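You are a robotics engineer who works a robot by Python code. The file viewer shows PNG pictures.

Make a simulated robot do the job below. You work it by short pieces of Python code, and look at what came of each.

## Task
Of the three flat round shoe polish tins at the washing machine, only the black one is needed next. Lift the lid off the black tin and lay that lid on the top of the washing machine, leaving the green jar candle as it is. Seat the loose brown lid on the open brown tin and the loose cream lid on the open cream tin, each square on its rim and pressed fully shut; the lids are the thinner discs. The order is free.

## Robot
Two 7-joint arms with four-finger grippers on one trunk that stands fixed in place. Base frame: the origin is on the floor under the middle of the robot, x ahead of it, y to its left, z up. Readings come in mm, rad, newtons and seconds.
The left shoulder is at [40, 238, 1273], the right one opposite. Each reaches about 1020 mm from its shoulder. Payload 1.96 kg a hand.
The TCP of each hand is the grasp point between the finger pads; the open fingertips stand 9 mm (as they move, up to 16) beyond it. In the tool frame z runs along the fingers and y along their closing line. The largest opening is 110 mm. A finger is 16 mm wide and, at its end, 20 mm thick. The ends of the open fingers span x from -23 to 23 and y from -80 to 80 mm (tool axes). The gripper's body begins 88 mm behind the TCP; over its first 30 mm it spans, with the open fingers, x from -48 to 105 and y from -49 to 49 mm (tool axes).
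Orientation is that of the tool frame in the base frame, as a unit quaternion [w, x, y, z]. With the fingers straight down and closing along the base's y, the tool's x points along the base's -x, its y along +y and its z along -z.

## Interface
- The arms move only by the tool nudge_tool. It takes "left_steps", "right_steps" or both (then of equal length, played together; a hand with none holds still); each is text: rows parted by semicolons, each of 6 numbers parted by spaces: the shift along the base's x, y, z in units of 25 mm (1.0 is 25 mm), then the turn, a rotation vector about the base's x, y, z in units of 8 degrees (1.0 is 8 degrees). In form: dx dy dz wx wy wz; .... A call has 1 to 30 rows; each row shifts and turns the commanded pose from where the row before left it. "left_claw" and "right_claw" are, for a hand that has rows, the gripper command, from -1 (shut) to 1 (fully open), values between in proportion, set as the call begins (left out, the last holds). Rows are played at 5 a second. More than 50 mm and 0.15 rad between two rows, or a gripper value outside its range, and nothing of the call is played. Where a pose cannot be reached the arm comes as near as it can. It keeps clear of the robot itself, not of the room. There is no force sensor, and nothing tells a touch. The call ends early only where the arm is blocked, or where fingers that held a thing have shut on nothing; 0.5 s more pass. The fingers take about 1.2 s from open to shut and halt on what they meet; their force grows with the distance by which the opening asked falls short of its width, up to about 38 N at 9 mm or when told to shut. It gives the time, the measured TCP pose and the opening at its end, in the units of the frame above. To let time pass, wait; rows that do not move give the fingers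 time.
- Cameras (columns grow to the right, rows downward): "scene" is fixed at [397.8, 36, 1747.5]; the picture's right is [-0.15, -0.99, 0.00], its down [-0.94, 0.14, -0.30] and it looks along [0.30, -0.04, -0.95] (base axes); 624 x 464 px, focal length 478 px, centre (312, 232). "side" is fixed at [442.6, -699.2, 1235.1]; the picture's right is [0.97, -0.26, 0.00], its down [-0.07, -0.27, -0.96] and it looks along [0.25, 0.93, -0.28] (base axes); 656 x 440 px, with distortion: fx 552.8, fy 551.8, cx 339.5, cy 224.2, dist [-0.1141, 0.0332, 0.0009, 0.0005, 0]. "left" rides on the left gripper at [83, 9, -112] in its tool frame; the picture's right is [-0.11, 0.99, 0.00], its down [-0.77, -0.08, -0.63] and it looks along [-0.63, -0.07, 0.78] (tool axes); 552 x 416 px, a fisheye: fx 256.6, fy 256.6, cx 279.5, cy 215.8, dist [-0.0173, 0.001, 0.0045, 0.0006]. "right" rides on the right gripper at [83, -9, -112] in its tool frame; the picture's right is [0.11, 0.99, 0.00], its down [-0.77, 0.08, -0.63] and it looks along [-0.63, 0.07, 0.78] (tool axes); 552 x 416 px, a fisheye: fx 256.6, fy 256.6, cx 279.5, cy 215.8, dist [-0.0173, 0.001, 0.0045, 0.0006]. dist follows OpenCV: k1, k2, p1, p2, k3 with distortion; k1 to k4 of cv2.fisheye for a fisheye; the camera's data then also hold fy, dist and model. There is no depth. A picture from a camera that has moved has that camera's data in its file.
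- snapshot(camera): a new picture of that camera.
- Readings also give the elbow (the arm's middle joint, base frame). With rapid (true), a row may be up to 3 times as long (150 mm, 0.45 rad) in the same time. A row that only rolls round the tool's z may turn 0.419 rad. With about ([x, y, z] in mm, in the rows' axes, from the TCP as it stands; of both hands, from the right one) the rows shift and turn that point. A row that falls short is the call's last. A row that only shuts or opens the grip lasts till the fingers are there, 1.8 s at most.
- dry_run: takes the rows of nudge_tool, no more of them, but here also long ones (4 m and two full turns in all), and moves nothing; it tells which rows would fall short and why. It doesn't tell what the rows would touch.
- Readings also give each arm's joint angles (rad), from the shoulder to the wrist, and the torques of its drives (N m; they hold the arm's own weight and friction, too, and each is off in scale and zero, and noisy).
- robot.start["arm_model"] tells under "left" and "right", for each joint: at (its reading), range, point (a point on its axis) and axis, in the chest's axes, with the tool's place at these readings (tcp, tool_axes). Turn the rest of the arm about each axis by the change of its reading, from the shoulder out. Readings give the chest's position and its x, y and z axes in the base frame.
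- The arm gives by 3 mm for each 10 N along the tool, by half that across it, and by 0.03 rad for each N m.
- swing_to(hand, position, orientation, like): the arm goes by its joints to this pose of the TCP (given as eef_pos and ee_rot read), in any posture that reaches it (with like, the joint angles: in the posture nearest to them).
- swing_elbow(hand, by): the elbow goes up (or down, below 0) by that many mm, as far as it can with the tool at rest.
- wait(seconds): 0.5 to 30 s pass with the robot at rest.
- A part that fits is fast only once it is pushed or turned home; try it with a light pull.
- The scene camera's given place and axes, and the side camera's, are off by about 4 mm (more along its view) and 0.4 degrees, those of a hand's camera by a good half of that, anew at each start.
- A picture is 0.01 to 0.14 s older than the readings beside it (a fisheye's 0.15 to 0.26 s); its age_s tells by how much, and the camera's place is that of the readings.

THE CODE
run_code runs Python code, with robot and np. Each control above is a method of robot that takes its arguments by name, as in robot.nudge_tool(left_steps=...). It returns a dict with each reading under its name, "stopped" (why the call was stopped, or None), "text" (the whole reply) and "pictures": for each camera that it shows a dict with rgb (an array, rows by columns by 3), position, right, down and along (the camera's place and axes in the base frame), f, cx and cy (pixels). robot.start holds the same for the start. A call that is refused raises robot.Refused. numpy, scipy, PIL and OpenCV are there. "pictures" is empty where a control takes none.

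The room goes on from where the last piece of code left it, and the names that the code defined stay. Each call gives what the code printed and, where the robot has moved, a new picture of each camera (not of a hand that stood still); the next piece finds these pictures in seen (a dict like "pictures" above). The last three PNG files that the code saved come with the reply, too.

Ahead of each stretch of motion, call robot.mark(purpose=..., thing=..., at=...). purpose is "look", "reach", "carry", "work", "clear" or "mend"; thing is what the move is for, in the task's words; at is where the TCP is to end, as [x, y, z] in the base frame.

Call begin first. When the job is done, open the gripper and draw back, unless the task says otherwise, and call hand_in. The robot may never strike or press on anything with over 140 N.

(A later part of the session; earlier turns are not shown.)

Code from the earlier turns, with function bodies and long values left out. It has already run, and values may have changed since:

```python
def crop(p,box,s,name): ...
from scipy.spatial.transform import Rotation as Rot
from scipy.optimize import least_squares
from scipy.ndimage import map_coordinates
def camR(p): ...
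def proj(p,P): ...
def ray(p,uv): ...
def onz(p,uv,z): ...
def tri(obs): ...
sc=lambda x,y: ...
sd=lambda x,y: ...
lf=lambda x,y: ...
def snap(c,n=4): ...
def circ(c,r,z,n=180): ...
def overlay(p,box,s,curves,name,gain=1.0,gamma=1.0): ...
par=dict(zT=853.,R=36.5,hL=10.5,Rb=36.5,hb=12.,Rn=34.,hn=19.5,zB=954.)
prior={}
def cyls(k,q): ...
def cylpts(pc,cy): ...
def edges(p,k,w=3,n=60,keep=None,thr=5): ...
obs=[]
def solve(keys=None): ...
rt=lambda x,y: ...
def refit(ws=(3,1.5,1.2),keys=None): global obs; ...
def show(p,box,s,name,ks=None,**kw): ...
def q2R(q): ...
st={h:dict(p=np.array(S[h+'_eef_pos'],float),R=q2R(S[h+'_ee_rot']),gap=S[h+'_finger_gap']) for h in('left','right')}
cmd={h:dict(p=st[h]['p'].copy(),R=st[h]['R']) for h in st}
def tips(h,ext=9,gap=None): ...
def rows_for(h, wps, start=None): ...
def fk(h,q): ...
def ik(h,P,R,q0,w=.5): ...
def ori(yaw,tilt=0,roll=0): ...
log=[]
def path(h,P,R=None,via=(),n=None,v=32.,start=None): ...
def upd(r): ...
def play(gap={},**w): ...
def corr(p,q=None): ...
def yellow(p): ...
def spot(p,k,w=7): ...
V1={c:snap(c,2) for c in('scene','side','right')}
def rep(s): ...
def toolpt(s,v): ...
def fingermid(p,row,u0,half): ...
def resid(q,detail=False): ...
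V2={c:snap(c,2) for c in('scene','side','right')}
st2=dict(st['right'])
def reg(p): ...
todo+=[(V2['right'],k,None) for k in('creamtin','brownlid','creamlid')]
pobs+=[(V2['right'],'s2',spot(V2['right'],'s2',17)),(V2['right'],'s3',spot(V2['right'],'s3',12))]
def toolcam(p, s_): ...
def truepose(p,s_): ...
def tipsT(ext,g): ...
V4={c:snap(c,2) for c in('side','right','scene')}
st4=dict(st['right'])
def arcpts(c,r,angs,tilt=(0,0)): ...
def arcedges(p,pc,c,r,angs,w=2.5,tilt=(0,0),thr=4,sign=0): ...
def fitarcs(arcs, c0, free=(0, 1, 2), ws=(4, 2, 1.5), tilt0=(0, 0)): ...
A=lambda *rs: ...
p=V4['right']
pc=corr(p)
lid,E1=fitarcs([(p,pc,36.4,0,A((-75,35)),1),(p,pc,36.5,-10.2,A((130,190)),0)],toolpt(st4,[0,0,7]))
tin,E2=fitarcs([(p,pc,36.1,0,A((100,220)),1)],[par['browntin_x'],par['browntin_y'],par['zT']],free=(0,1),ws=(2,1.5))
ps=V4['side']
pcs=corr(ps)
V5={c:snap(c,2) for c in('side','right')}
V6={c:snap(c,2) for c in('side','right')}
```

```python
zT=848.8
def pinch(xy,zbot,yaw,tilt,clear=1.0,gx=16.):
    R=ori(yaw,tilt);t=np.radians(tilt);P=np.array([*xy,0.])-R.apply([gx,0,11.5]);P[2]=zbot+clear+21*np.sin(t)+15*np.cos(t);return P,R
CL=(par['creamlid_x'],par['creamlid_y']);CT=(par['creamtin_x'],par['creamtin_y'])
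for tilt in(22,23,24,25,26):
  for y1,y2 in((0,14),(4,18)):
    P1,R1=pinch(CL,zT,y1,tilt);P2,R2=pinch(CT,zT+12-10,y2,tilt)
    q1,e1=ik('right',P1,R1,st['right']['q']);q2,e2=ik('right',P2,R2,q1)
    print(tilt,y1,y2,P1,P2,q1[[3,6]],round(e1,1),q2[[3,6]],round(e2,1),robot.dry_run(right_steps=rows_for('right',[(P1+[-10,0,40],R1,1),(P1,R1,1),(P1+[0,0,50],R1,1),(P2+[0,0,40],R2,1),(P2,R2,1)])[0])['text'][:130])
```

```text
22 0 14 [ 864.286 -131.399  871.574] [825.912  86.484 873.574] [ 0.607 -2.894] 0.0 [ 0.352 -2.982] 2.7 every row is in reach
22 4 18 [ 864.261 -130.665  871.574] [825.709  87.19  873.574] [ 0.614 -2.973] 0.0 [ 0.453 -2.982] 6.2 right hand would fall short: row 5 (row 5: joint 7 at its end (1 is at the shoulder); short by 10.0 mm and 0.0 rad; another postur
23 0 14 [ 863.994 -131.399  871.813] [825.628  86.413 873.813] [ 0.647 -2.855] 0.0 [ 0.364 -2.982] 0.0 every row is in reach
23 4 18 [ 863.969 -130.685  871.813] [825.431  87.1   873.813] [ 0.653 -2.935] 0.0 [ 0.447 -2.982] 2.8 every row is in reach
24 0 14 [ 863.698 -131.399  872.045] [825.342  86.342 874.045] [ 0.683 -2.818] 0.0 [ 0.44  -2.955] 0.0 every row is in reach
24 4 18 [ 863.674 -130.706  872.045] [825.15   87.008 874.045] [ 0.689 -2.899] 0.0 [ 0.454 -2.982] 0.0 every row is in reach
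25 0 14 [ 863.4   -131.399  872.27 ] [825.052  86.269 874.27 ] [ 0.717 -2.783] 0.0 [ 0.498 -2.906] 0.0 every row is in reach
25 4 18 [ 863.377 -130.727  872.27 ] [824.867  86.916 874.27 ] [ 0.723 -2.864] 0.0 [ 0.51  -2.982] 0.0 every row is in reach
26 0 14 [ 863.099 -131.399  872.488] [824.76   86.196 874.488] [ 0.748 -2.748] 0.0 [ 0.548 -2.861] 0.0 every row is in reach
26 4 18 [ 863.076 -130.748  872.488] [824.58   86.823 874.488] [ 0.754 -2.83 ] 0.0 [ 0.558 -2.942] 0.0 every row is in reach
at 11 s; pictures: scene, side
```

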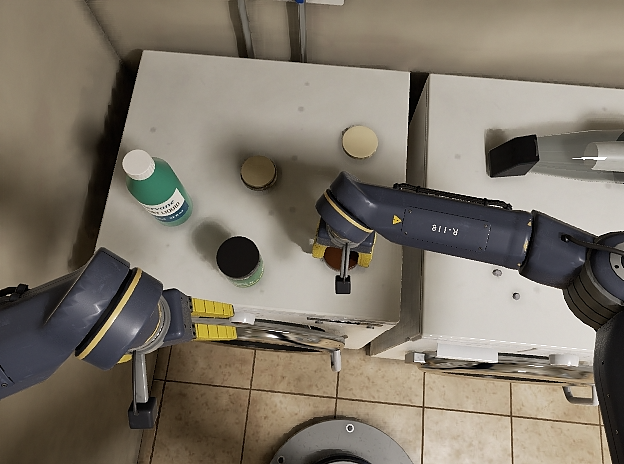

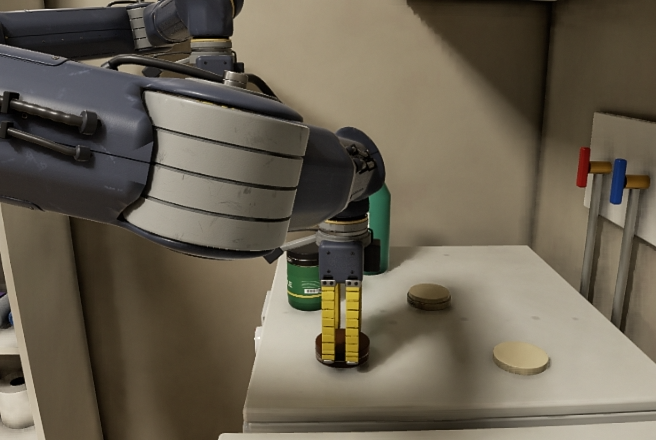

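```python
robot.mark(purpose='carry',thing='shut brown tin',at=[626,-53.4,878.5])
r=play(right=path('right',[626.6,-52.9,878],n=2))
robot.mark(purpose='clear',thing='shut brown tin',at=[626,-53.4,878.5])
r=play(right=[(None,None,1)],gap={'right':90})
P1,R1=pinch(CL,zT,0,25)
robot.mark(purpose='reach',thing='loose cream lid',at=P1.round(1).tolist())
r=play(right=path('right',P1+[0,0.5,28],R1,via=[(627,-53,965),(850,-131,960)],n=11))
V7={c:snap(c,2) for c in('side','right','scene')};st7=dict(st['right']);reg(V7['right'])
show(V7['right'],(150,60,520,290),4,'a.png',ks=['creamlid','creamtin'],gamma=.7)
show(V7['side'],(480,305,570,385),10,'b.png',ks=['creamlid'],gamma=.7)
overlay(V7['side'],(305,315,385,380),11,[],'c.png',gamma=.55)
```

```text
right t 11.3 pos [624.9 -54.7 878.5] err [-1.7 -1.8  0.5] rot err deg [-0.04  -0.226  0.077] gap 65.2 
  q [ 1.333  0.328 -1.634  1.454 -2.295  1.686 -2.155] tau [31.75 -1.   11.59  1.18  0.01 -0.29  0.06]
right t 12.1 pos [624.3 -54.  879.8] err [-2.3 -1.1  1.8] rot err deg [-0.04  -0.226  0.077] gap 91.0 
  q [ 1.332  0.328 -1.634  1.452 -2.295  1.684 -2.155] tau [34.46 -1.59 12.12  1.29 -0.05  0.06  0.06]
right t 14.8 pos [ 860.5 -132.5  902.3] err [-2.9   -1.601  2.03 ] rot err deg [-0.112  0.29  -0.025] gap 91.0 
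  q [ 1.356  0.202 -1.588  0.785 -2.29   1.213 -2.779] tau [38.5  -1.01  8.96  0.88 -0.35 -0.74  0.07]
at 15 s; pictures: scene, right, side, a.png, b.png, c.png
```

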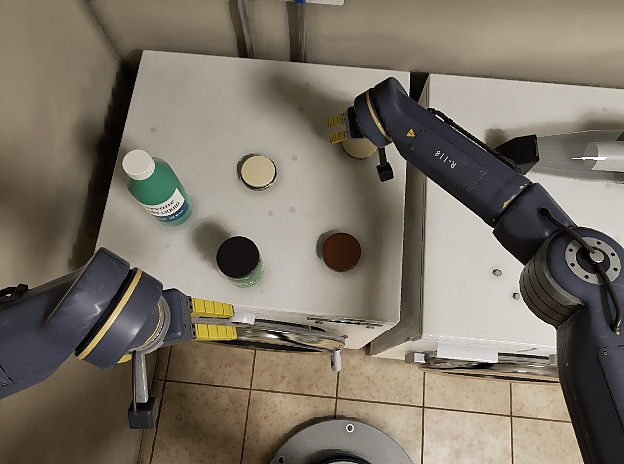

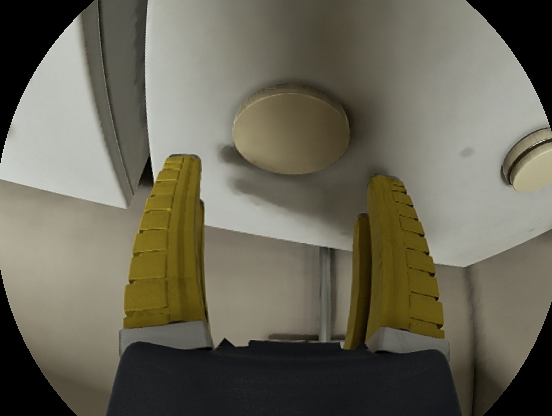

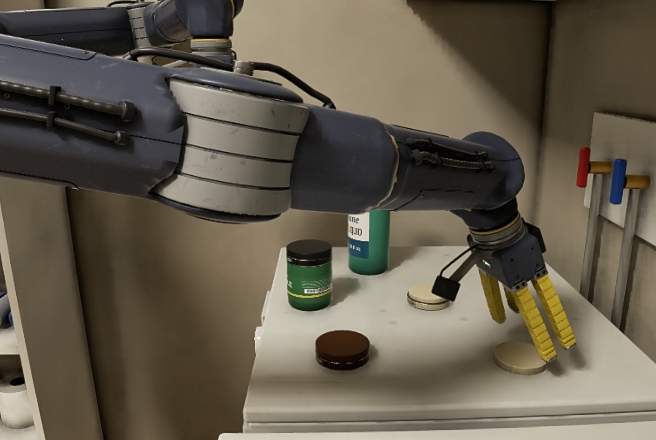

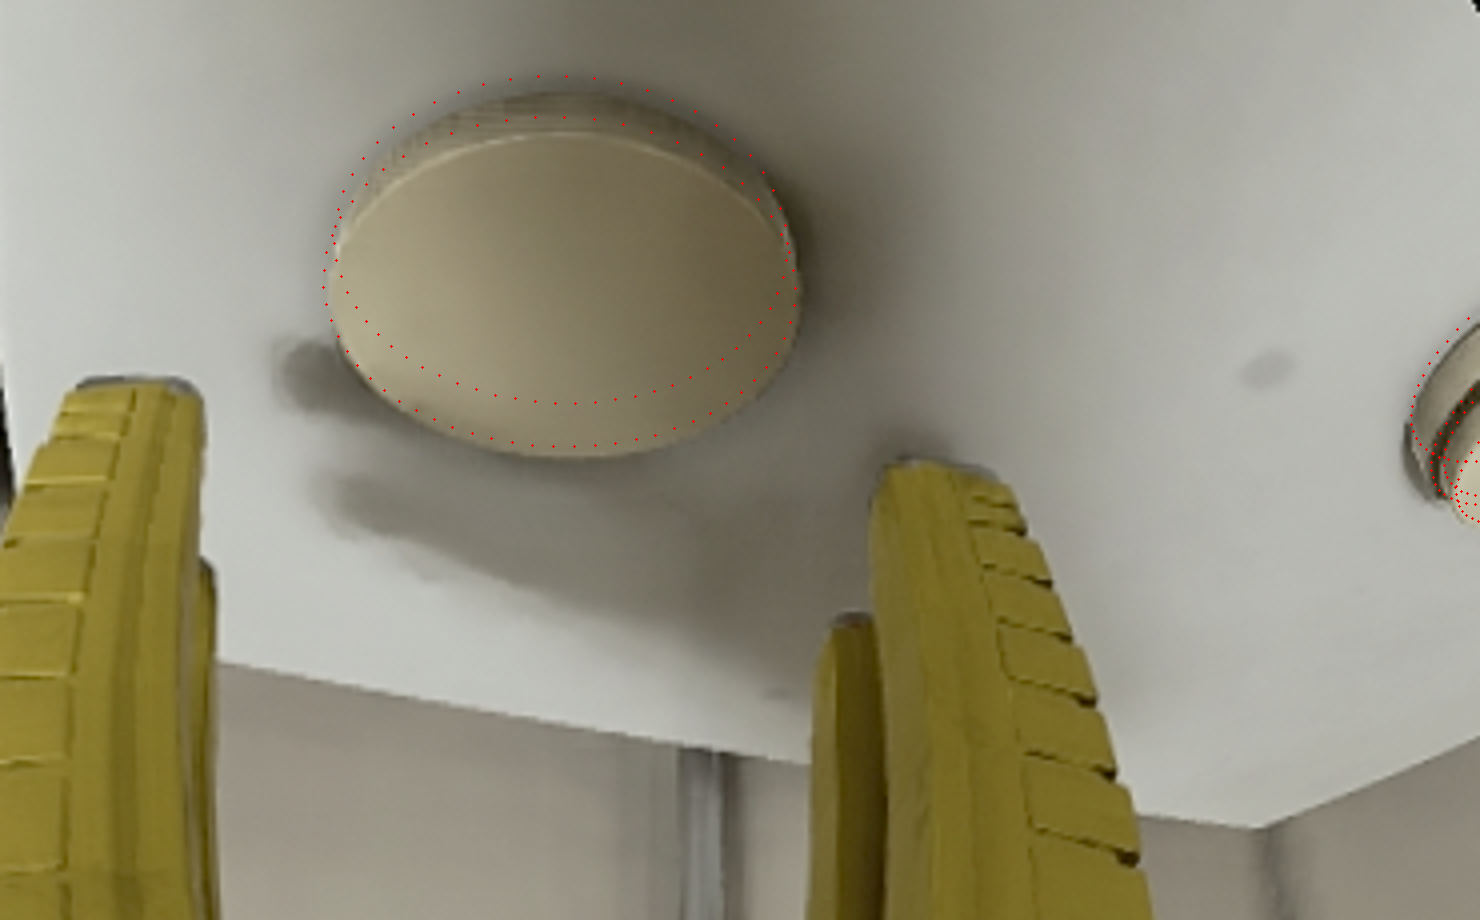

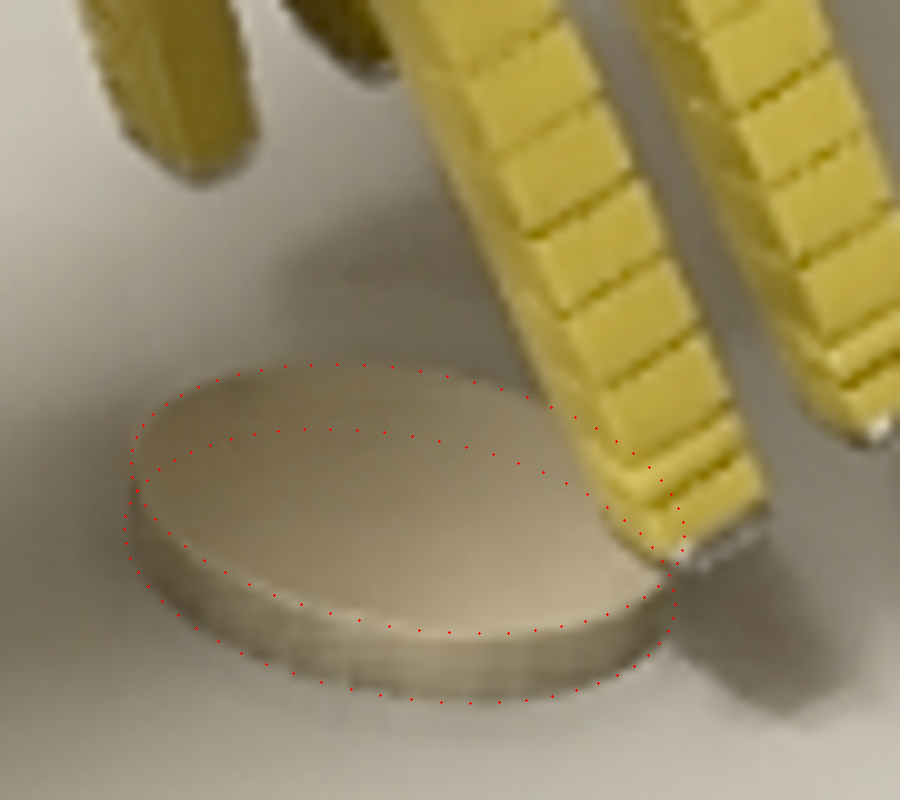

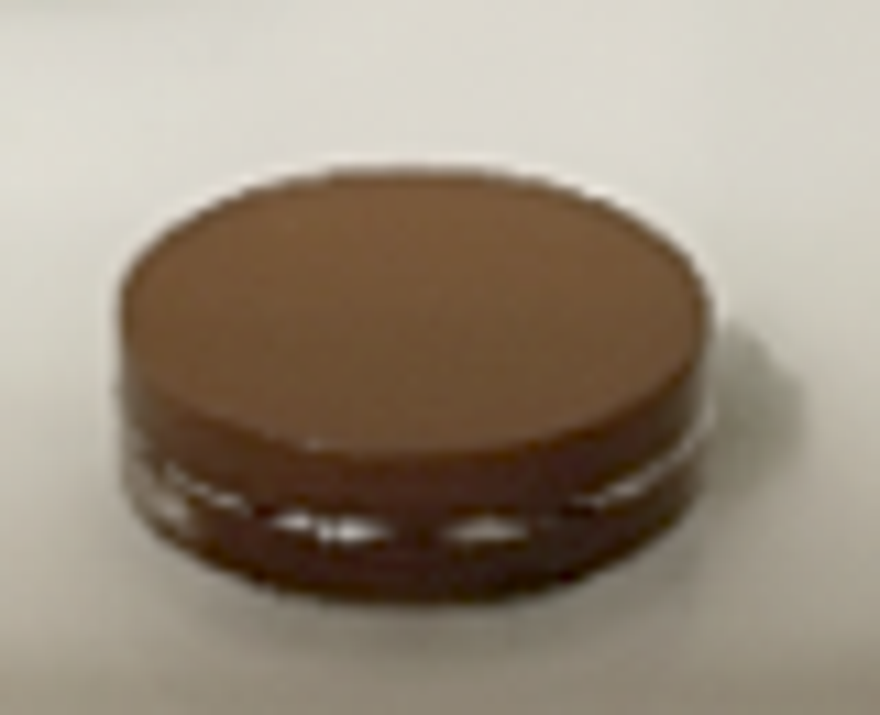

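```python
todo+=[(V7['right'],k,None) for k in('creamtin','creamlid')]
par[V7['right']['id']+'_t1']=-2.3
pobs+=[(V7['right'],'s1',spot(V7['right'],'s1',12))]
todo+=[(V4['right'],'browntin',lambda x:x[1]<140),(V4['right'],'creamlid',lambda x:x[1]<332)]
for k in prior:
    if k[0]=='v' and '_t' in k: prior[k]=(0,1.1)
s=refit((3,2,1.5));rep(s);print({k:round(v,2) for k,v in par.items() if k[0]=='v'})
for V,s_,c_ in((V1,log[0][2],log[0][1]),(V2,st2,log[1][1]),(V4,st4,log[3][1]),(V7,st7,cmd['right'])):
    tp=truepose(V['right'],s_);print(tp['p'],'true-cmd',tp['p']-c_['p'],np.degrees((tp['R']*c_['R'].inv()).as_rotvec()))
show(V7['right'],(150,60,552,290),3,'a.png',ks=['creamlid','creamtin'],gamma=.7)
overlay(V7['side'],(480,295,590,385),9,[proj(corr(V7['side']),toolpt(tp,tipsT(12.5,94)))],'b.png',gamma=.7)
print(np.mean([l[2]['p']-l[1]['p'] for i,l in enumerate(log) if i not in(2,4)],0))
```

```text
zT 849.26 +- 1.48; R 36.52 +- 0.12; hL 10.42 +- 0.19; Rb 36.11 +- 0.15; hb 13.1 +- 0.61; Rn 32.72 +- 0.23; hn 20.08 +- 0.27; zB 949.51 +- 1.39; black_x 621.92 +- 0.61; black_y 133.35 +- 1.19; creamtin_x 815.79 +- 0.79; creamtin_y 84.54 +- 1.25; browntin_x 626.62 +- 0.53; browntin_y -52.95 +- 1.07; brownlid_x 771.86 +- 0.69; brownlid_y -48.37 +- 1.1; creamlid_x 854.01 +- 0.82; creamlid_y -130.81 +- 1.08; s1_x 841.71 +- 0.85; s1_y 8.1 +- 1.22; s2_x 730.03 +- 0.67; s2_y 27.41 +- 1.17; s3_x 728.86 +- 0.69; s3_y 71.58 +- 1.23; scene_t0 -0.84 +- 2.13; scene_r0 -0.56 +- 2.11; scene_t1 3.06 +- 1.94; scene_r1 0.33 +- 2.39; scene_t2 3.3 +- 2.03; scene_r2 -2.35 +- 1.77; scene_b -0.12 +- 0.06; side_t0 -1.21 +- 1.29; side_r0 1.51 +- 1.19; side_t1 1.48 +- 1.52; side_r1 -6.76 +- 1.73; side_t2 1.37 +- 1.48; side_r2 0.17 +- 1.16; side_b -0.09 +- 0.06; left_t0 1.75 +- 1.25; left_r0 1.62 +- 2.16; left_t1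 -0.12 +- 1.14; left_r1 -4.2 +- 2.34; left_t2 0.54 +- 1.9; left_r2 1.1 +- 2.7; left_b -0.25 +- 0.1; right_t0 -1.58 +- 1.07; right_r0 -1.71 +- 1.63; right_t1 0.85 +- 0.97; right_r1 0.32 +- 1.57; right_t2 -4.16 +- 1.11; right_r2 3.71 +- 1.55; right_b -0.08 +- 0.06; 
{'v1_t0': 0.94, 'v1_r0': 0.72, 'v1_t1': -0.07, 'v1_r1': -1.87, 'v1_t2': 0.11, 'v1_r2': 0.49, 'v2_t0': -0.08, 'v2_r0': 0.88, 'v2_t1': 0.49, 'v2_r1': -0.46, 'v2_t2': 0.66, 'v2_r2': -0.53, 'v3_t0': -1.05, 'v3_r0': -0.51, 'v3_t1': 0.14, 'v3_r1': -0.38, 'v3_t2': -1.49, 'v3_r2': 3.2, 'v4_t0': 0.95, 'v4_r0': -1.13, 'v4_t1': 0.45, 'v4_r1': 0.86, 'v4_t2': 1.36, 'v4_r2': -1.0, 'v5_t0': 0.07, 'v5_r0': 0.67, 'v5_t1': 0.4, 'v5_r1': 0.5, 'v5_t2': -0.92, 'v5_r2': 0.41, 'v6_t0': -0.74, 'v6_r0': -0.67, 'v6_t1': -1.02, 'v6_r1': -0.37, 'v6_t2': -0.49, 'v6_r2': -0.44}
[767.299 -52.775 917.007] true-cmd [-2.701 -2.775  2.007] [-0.048  0.278  0.346]
[773.05  -46.846 865.029] true-cmd [-0.35  -0.246  0.229] [0.013 0.063 0.001]
[625.814 -53.356 898.118] true-cmd [-1.486 -0.656  1.118] [-0.158 -0.009  0.077]
[ 859.633 -133.312  901.558] true-cmd [-3.767 -2.413  1.289] [-0.084  0.332 -0.019]
[-1.8   -1.372  0.847]
at 15 s; pictures: a.png, b.png
```

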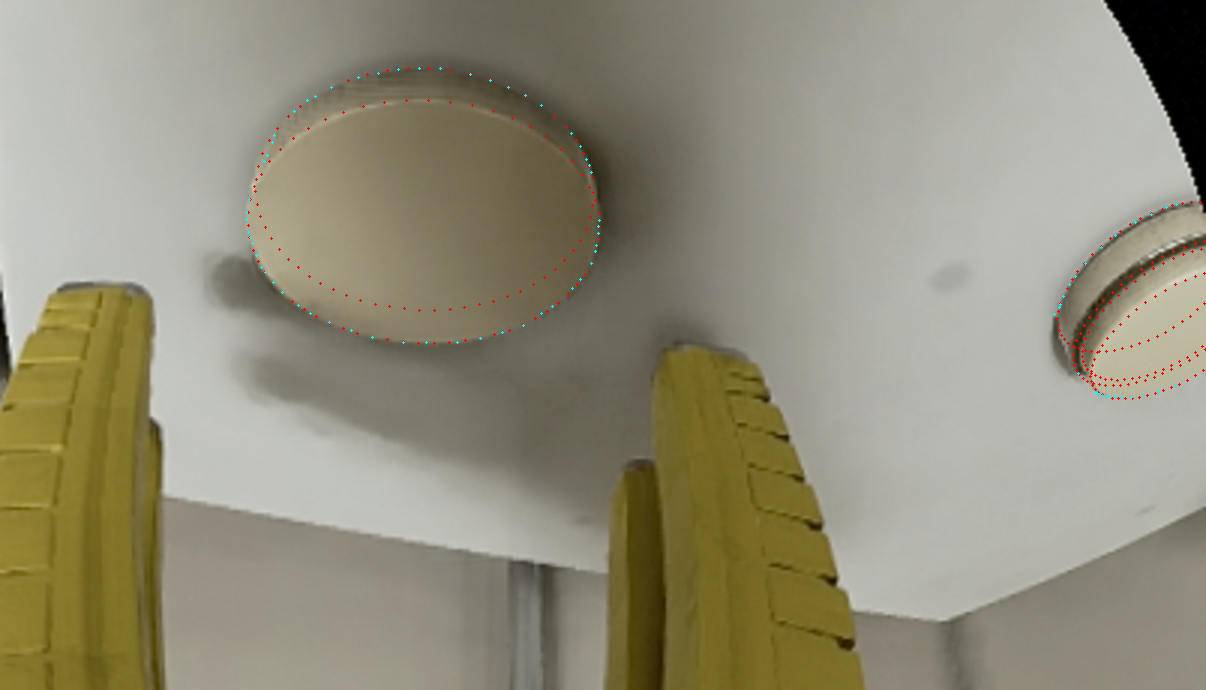

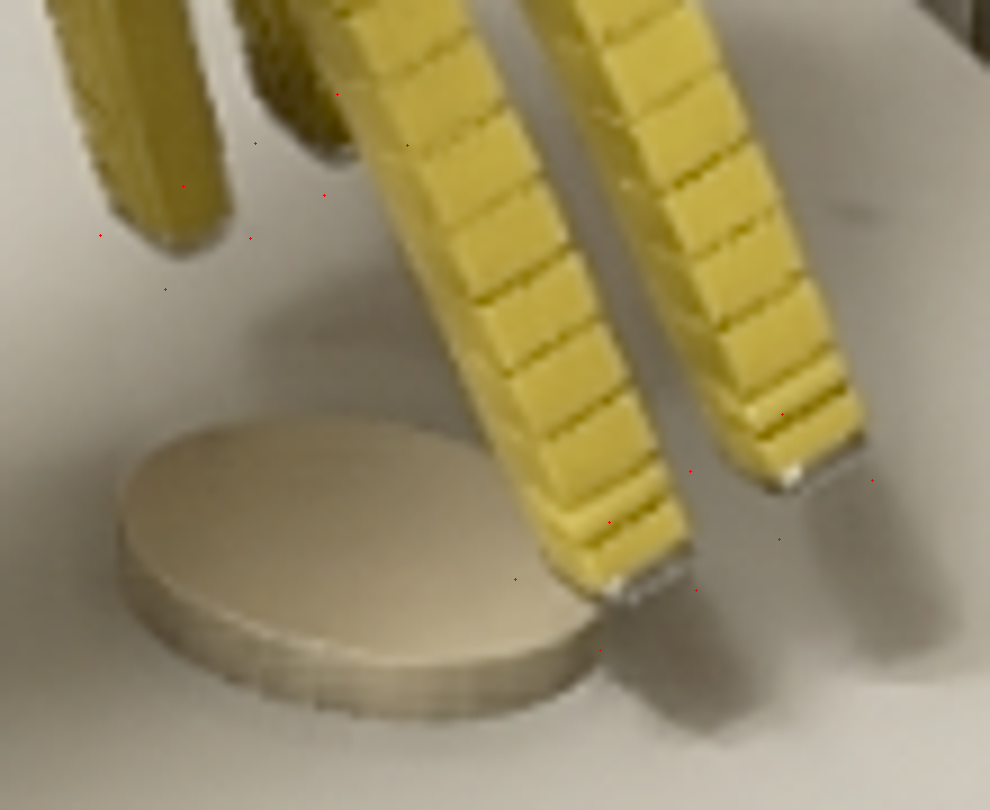

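```python
CL=(par['creamlid_x'],par['creamlid_y']);CT=(par['creamtin_x'],par['creamtin_y']);zT=par['zT']
P1,R1=pinch(CL,zT,0,25,clear=-1.0,gx=15.5);print(P1)
robot.mark(purpose='reach',thing='loose cream lid',at=P1.round(1).tolist())
r=play(right=path('right',P1+[2.3,1.2,-1.0],R1,n=4),gap={'right':82})
V8={c:snap(c,2) for c in('side','right','scene')};st8=dict(st['right']);reg(V8['right'])
def addview(p,s_,ks,spots=()):
    global obs,pobs
    t=[(p,k,kp) for k,kp in ks];o0,p0=obs,pobs;keys=[k for k in par if k.startswith(p['id']+'_')]
    for w in(5,3,1.5):
        obs=[o for o in[(p,k,edges(p,k,w,keep=kp),.5) for p,k,kp in t] if len(o[2])>3];pobs=[(p,k,spot(p,k,ww)) for k,ww in spots];solve(keys)
    obs=o0+obs;pobs=p0+pobs;todo.extend(t);tp=truepose(p,s_);print('true',tp['p'],'true-cmd',tp['p']-cmd[p['cam']]['p']);return tp
tp=addview(V8['right'],st8,[('creamlid',None),('creamtin',None)],[('s1',12)])
print('lid mid in tool',tp['R'].inv().apply(np.array([*CL,zT+5.2])-tp['p']))
show(V8['right'],(160,100,420,240),5,'a.png',ks=['creamlid'],gamma=.7)
overlay(V8['side'],(480,305,590,395),9,[proj(corr(V8['side']),toolpt(tp,tipsT(12,84)))],'b.png',gamma=.7)
```

```text
[ 863.193 -130.813  870.733]
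right t 16.0 pos [ 865.9 -132.5  869.7] err [ 0.407 -2.887 -0.033] rot err deg [-0.112  0.29  -0.025] gap 82.4 
  q [ 1.312  0.161 -1.581  0.689 -2.272  1.154 -2.806] tau [38.48 -0.97  7.63  0.91 -0.44 -0.83  0.05]
true [ 866.196 -133.118  867.572] true-cmd [ 0.703 -3.505 -2.161]
lid mid in tool [16.548  2.373  6.804]
at 16 s; pictures: scene, right, side, a.png, b.png
```

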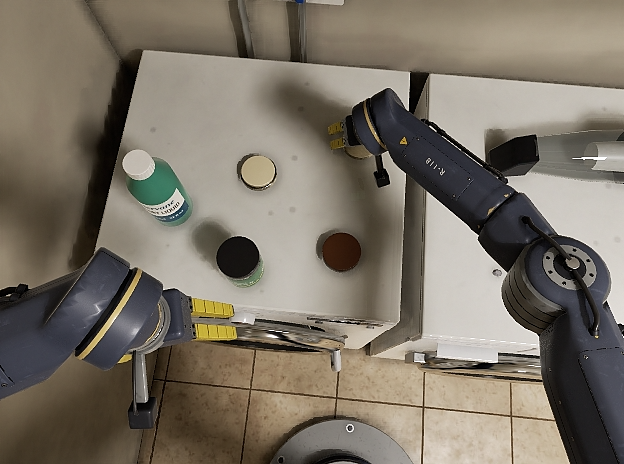

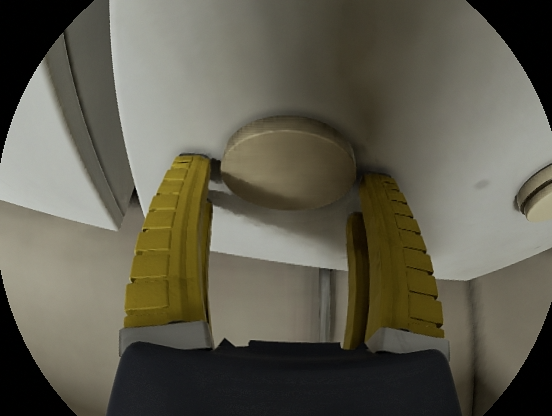

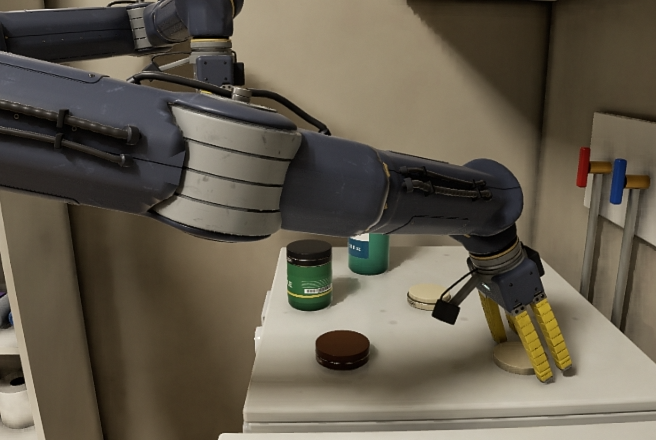

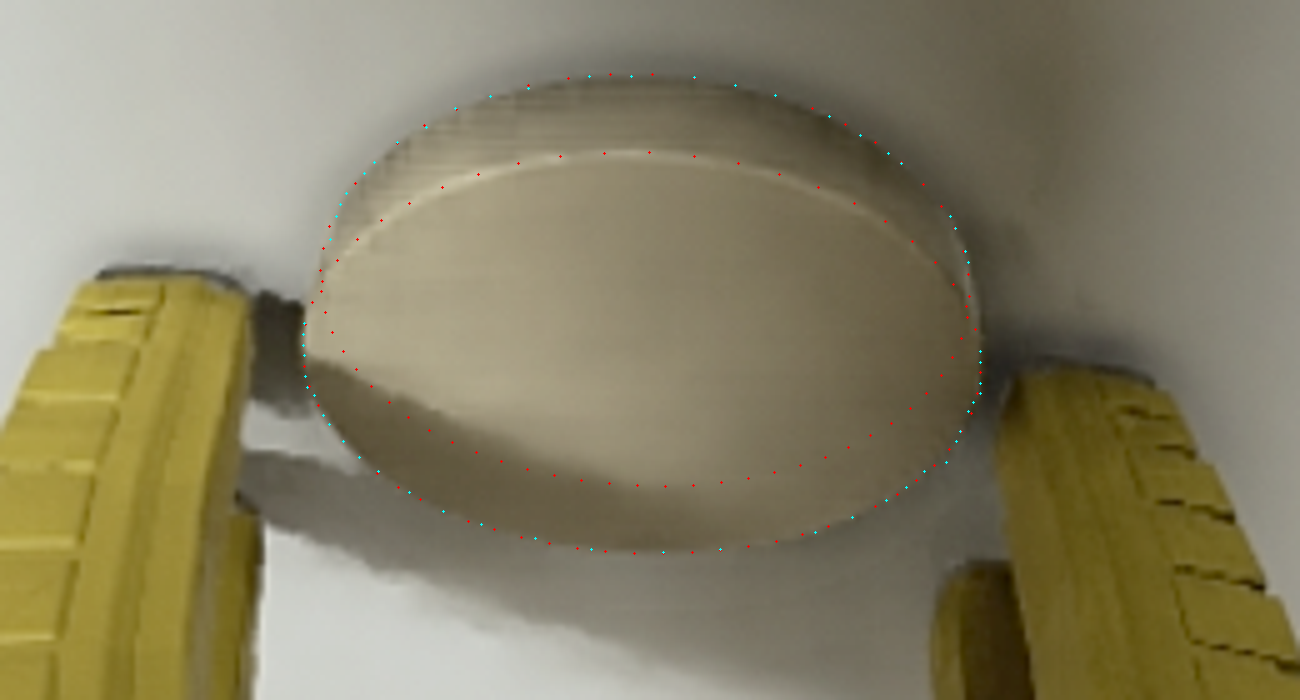

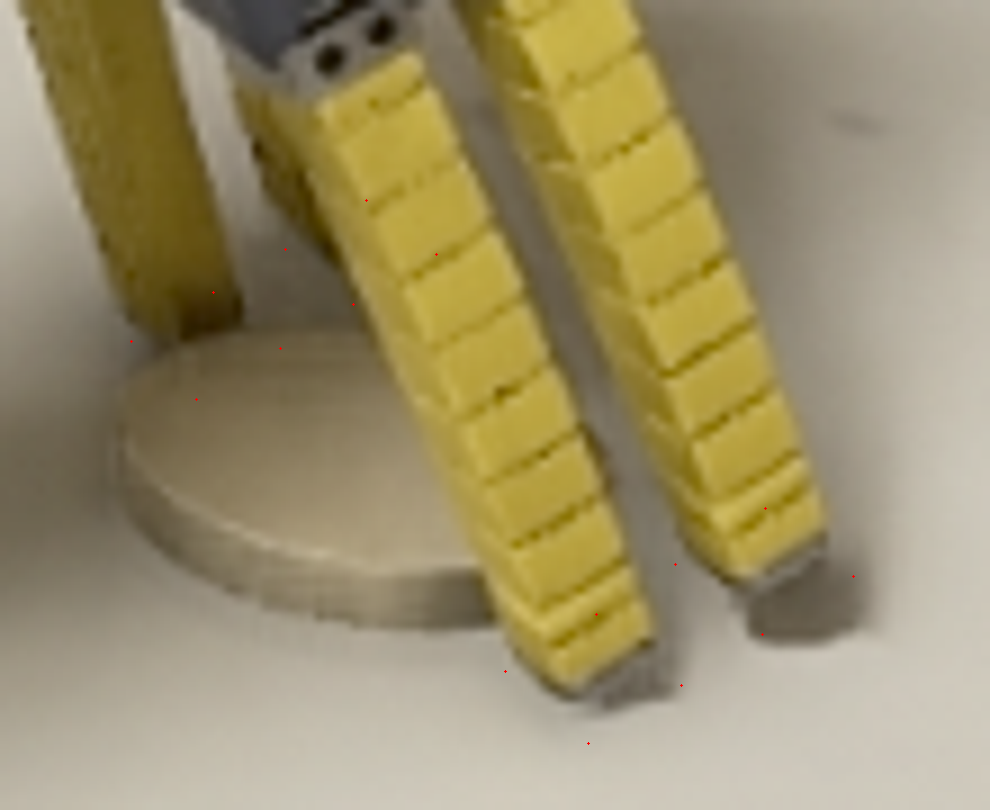

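```python
def ony(p,uv,y):
    o,d=ray(p,uv);return o+d*(y-o[1])/d[1]
pcs=corr(V8['side']);f9=lambda x,y:(480+x/9-.5,305+y/9-.5)
print(CL,zT)
for uv,y in(((565,690),-194.5),((652,636),-194.5),((607,662),-194.5),((505,635),-177),((205,318),-90.5),((243,310),-88),((122,315),-70.5)): print(uv,ony(pcs,f9(*uv),y))
print(toolpt(st8,[[15,-62,8],[15,-42,11],[15,42,0]]))
overlay(V8['side'],(480,305,590,395),9,[proj(pcs,toolpt(st8,tipsT(12,84))),proj(pcs,[[CL[0],y,zT+5] for y in np.arange(-195,-65,3)])],'b.png',gamma=.7)
```

```text
(854.0053330207359, -130.8131736117663) 849.2635378787
(565, 690) [ 845.707 -194.5    856.483]
(652, 636) [ 859.173 -194.5    862.624]
(607, 662) [ 852.146 -194.5    859.764]
(505, 635) [ 848.031 -177.     854.64 ]
(205, 318) [850.632 -90.5   860.861]
(243, 310) [859.18  -88.    859.687]
(122, 315) [848.423 -70.5   851.557]
[[ 855.591 -194.522  856.283]
 [ 856.854 -174.528  853.519]
 [ 852.291  -90.507  863.348]]
at 16 s; pictures: b.png
```

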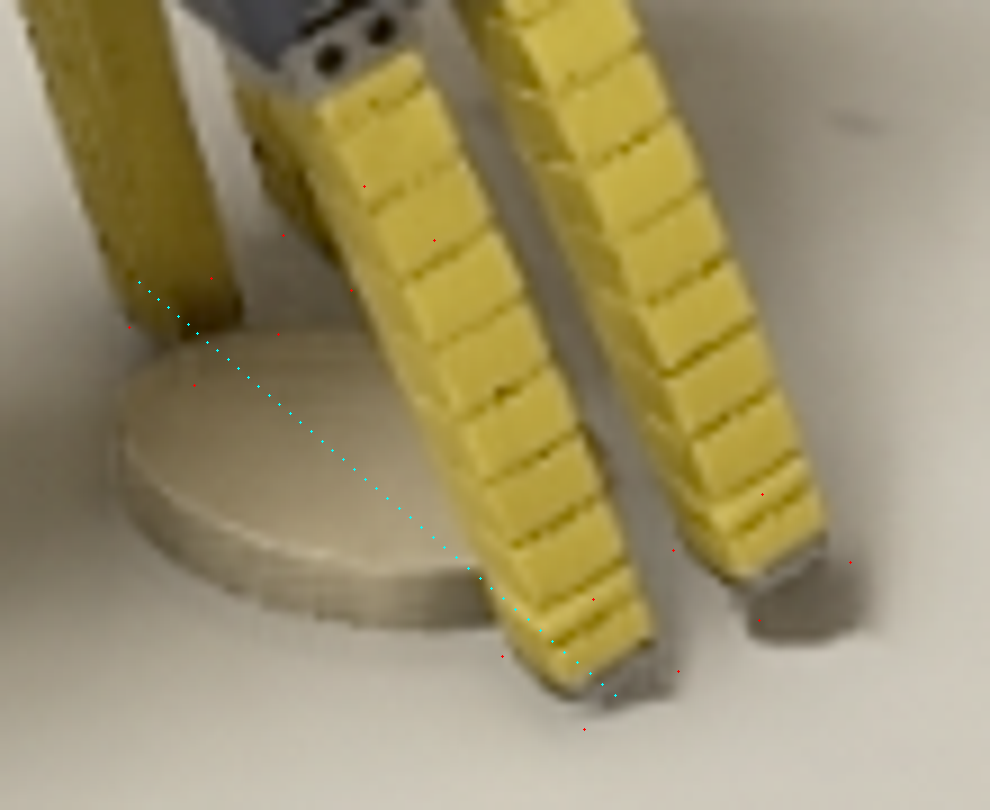

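```python
robot.mark(purpose='reach',thing='loose cream lid',at=[865,-131,870])
r=play(right=[(cmd['right']['p']+[0,2,0],None,1),(None,None,3)],gap={'right':59})
V9={c:snap(c,2) for c in('side','right')};st9=dict(st['right'])
overlay(V9['right'],(160,100,420,240),5,[cylpts(corr(V8['right']),cyls('creamlid',par)[0])[::2]],'a.png',gamma=.7)
overlay(V9['side'],(480,305,590,395),9,[cylpts(pcs,cyls('creamlid',par)[0])[::2]],'b.png',gamma=.7)
```

```text
right t 16.9 pos [ 863.1 -129.   872.7] err [-2.393 -1.387  2.967] rot err deg [ 0.112 -0.07   0.025] gap 70.4 
  q [ 1.314  0.166 -1.585  0.71  -2.281  1.152 -2.787] tau [35.63 -0.94  7.09  0.97 -0.17 -0.49  0.03]
at 17 s; pictures: scene, right, side, a.png, b.png
```

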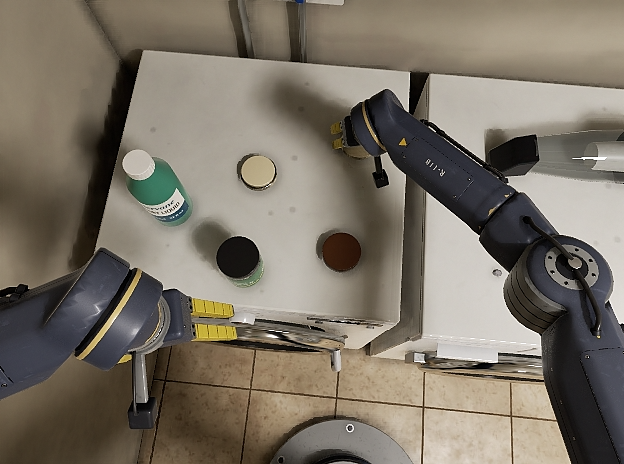

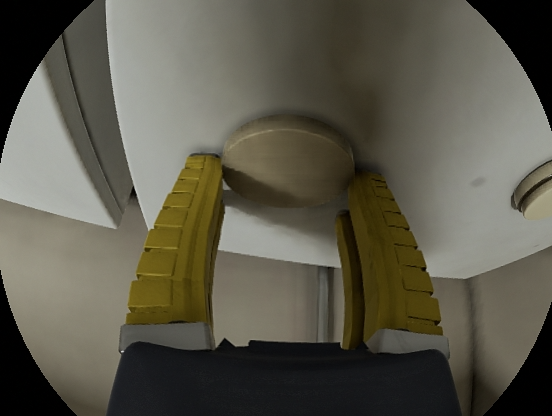

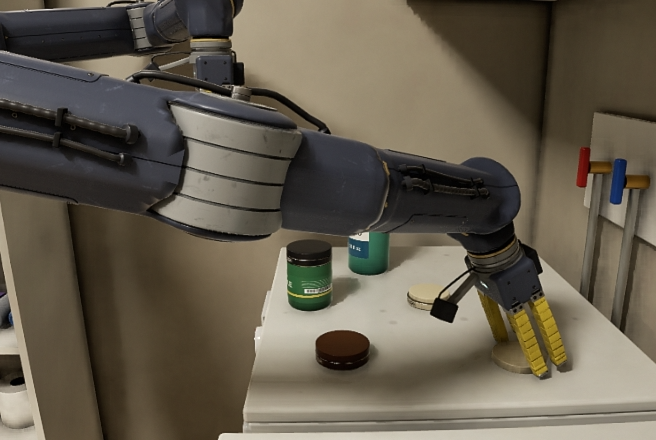

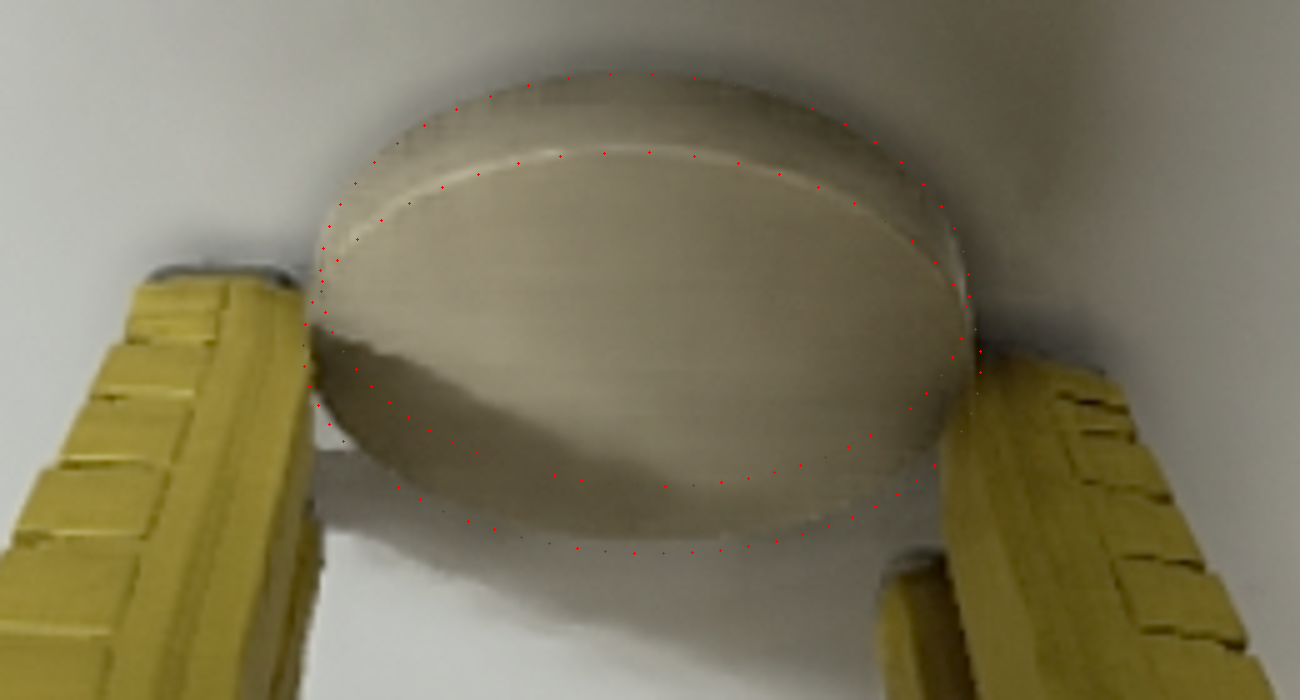

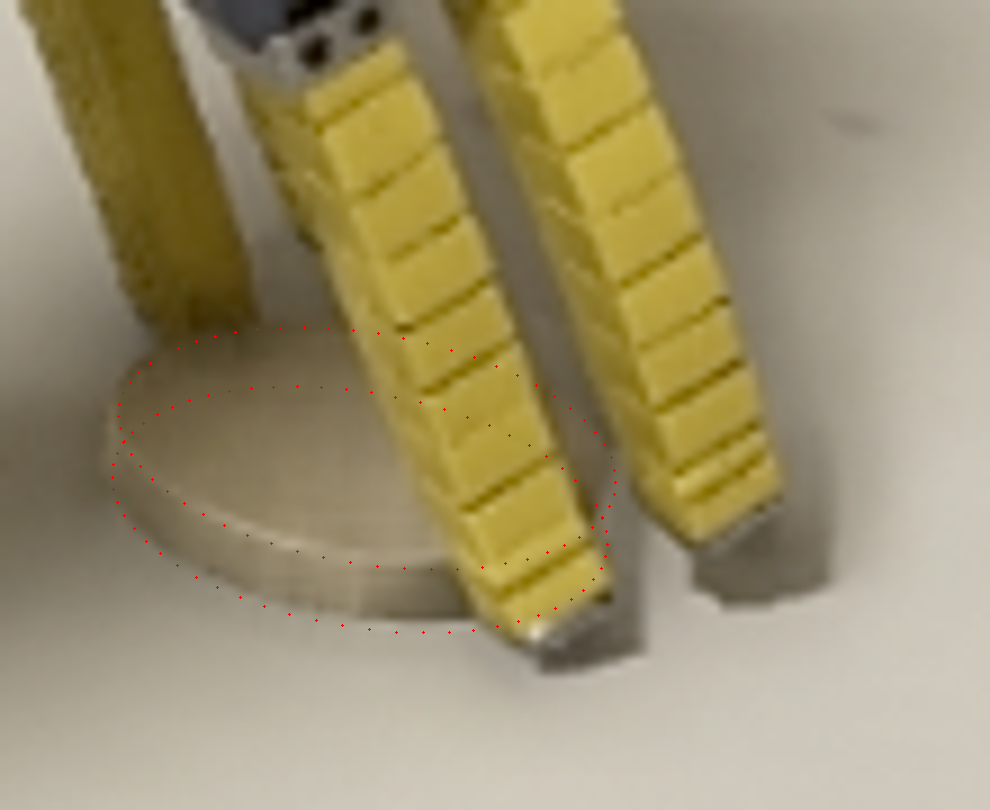

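```python
R2=ori(13,25);P2=np.array([CT[0]+9.7,CT[1]+2.2,884.])
wp=path('right',P2+[1,2,22],R2,via=[(865,-128,935),(826,88,950)],n=11)
d=robot.dry_run(right_steps=rows_for('right',wp+[(P2+[2,2,-12],None,3)])[0])['text'];print(d)
if 'every row' in d:
    robot.mark(purpose='carry',thing='loose cream lid',at=P2.round(1).tolist())
    r=play(right=wp)
    V10={c:snap(c,2) for c in('side','right','scene')};st10=dict(st['right']);reg(V10['right'])
    show(V10['right'],(180,60,400,230),6,'a.png',ks=['creamtin'],gamma=.7)
    show(V10['side'],(390,250,480,325),11,'b.png',ks=['creamtin'],gamma=.7)
    show(V10['scene'],(220,130,310,210),10,'c.png',ks=['creamtin'],gamma=.7)
```

```text
every row is in reach
right t 19.6 pos [825.5  87.  905.8] err [-0.995 -1.736 -0.2  ] rot err deg [-0.377 -0.038 -0.144] gap 70.4 
  q [ 1.354 -0.15  -1.613  0.586 -2.269  1.199 -2.852] tau [38.27 -2.71  7.48  0.73 -0.36 -0.48  0.14]
at 20 s; pictures: scene, right, side, a.png, b.png, c.png
```

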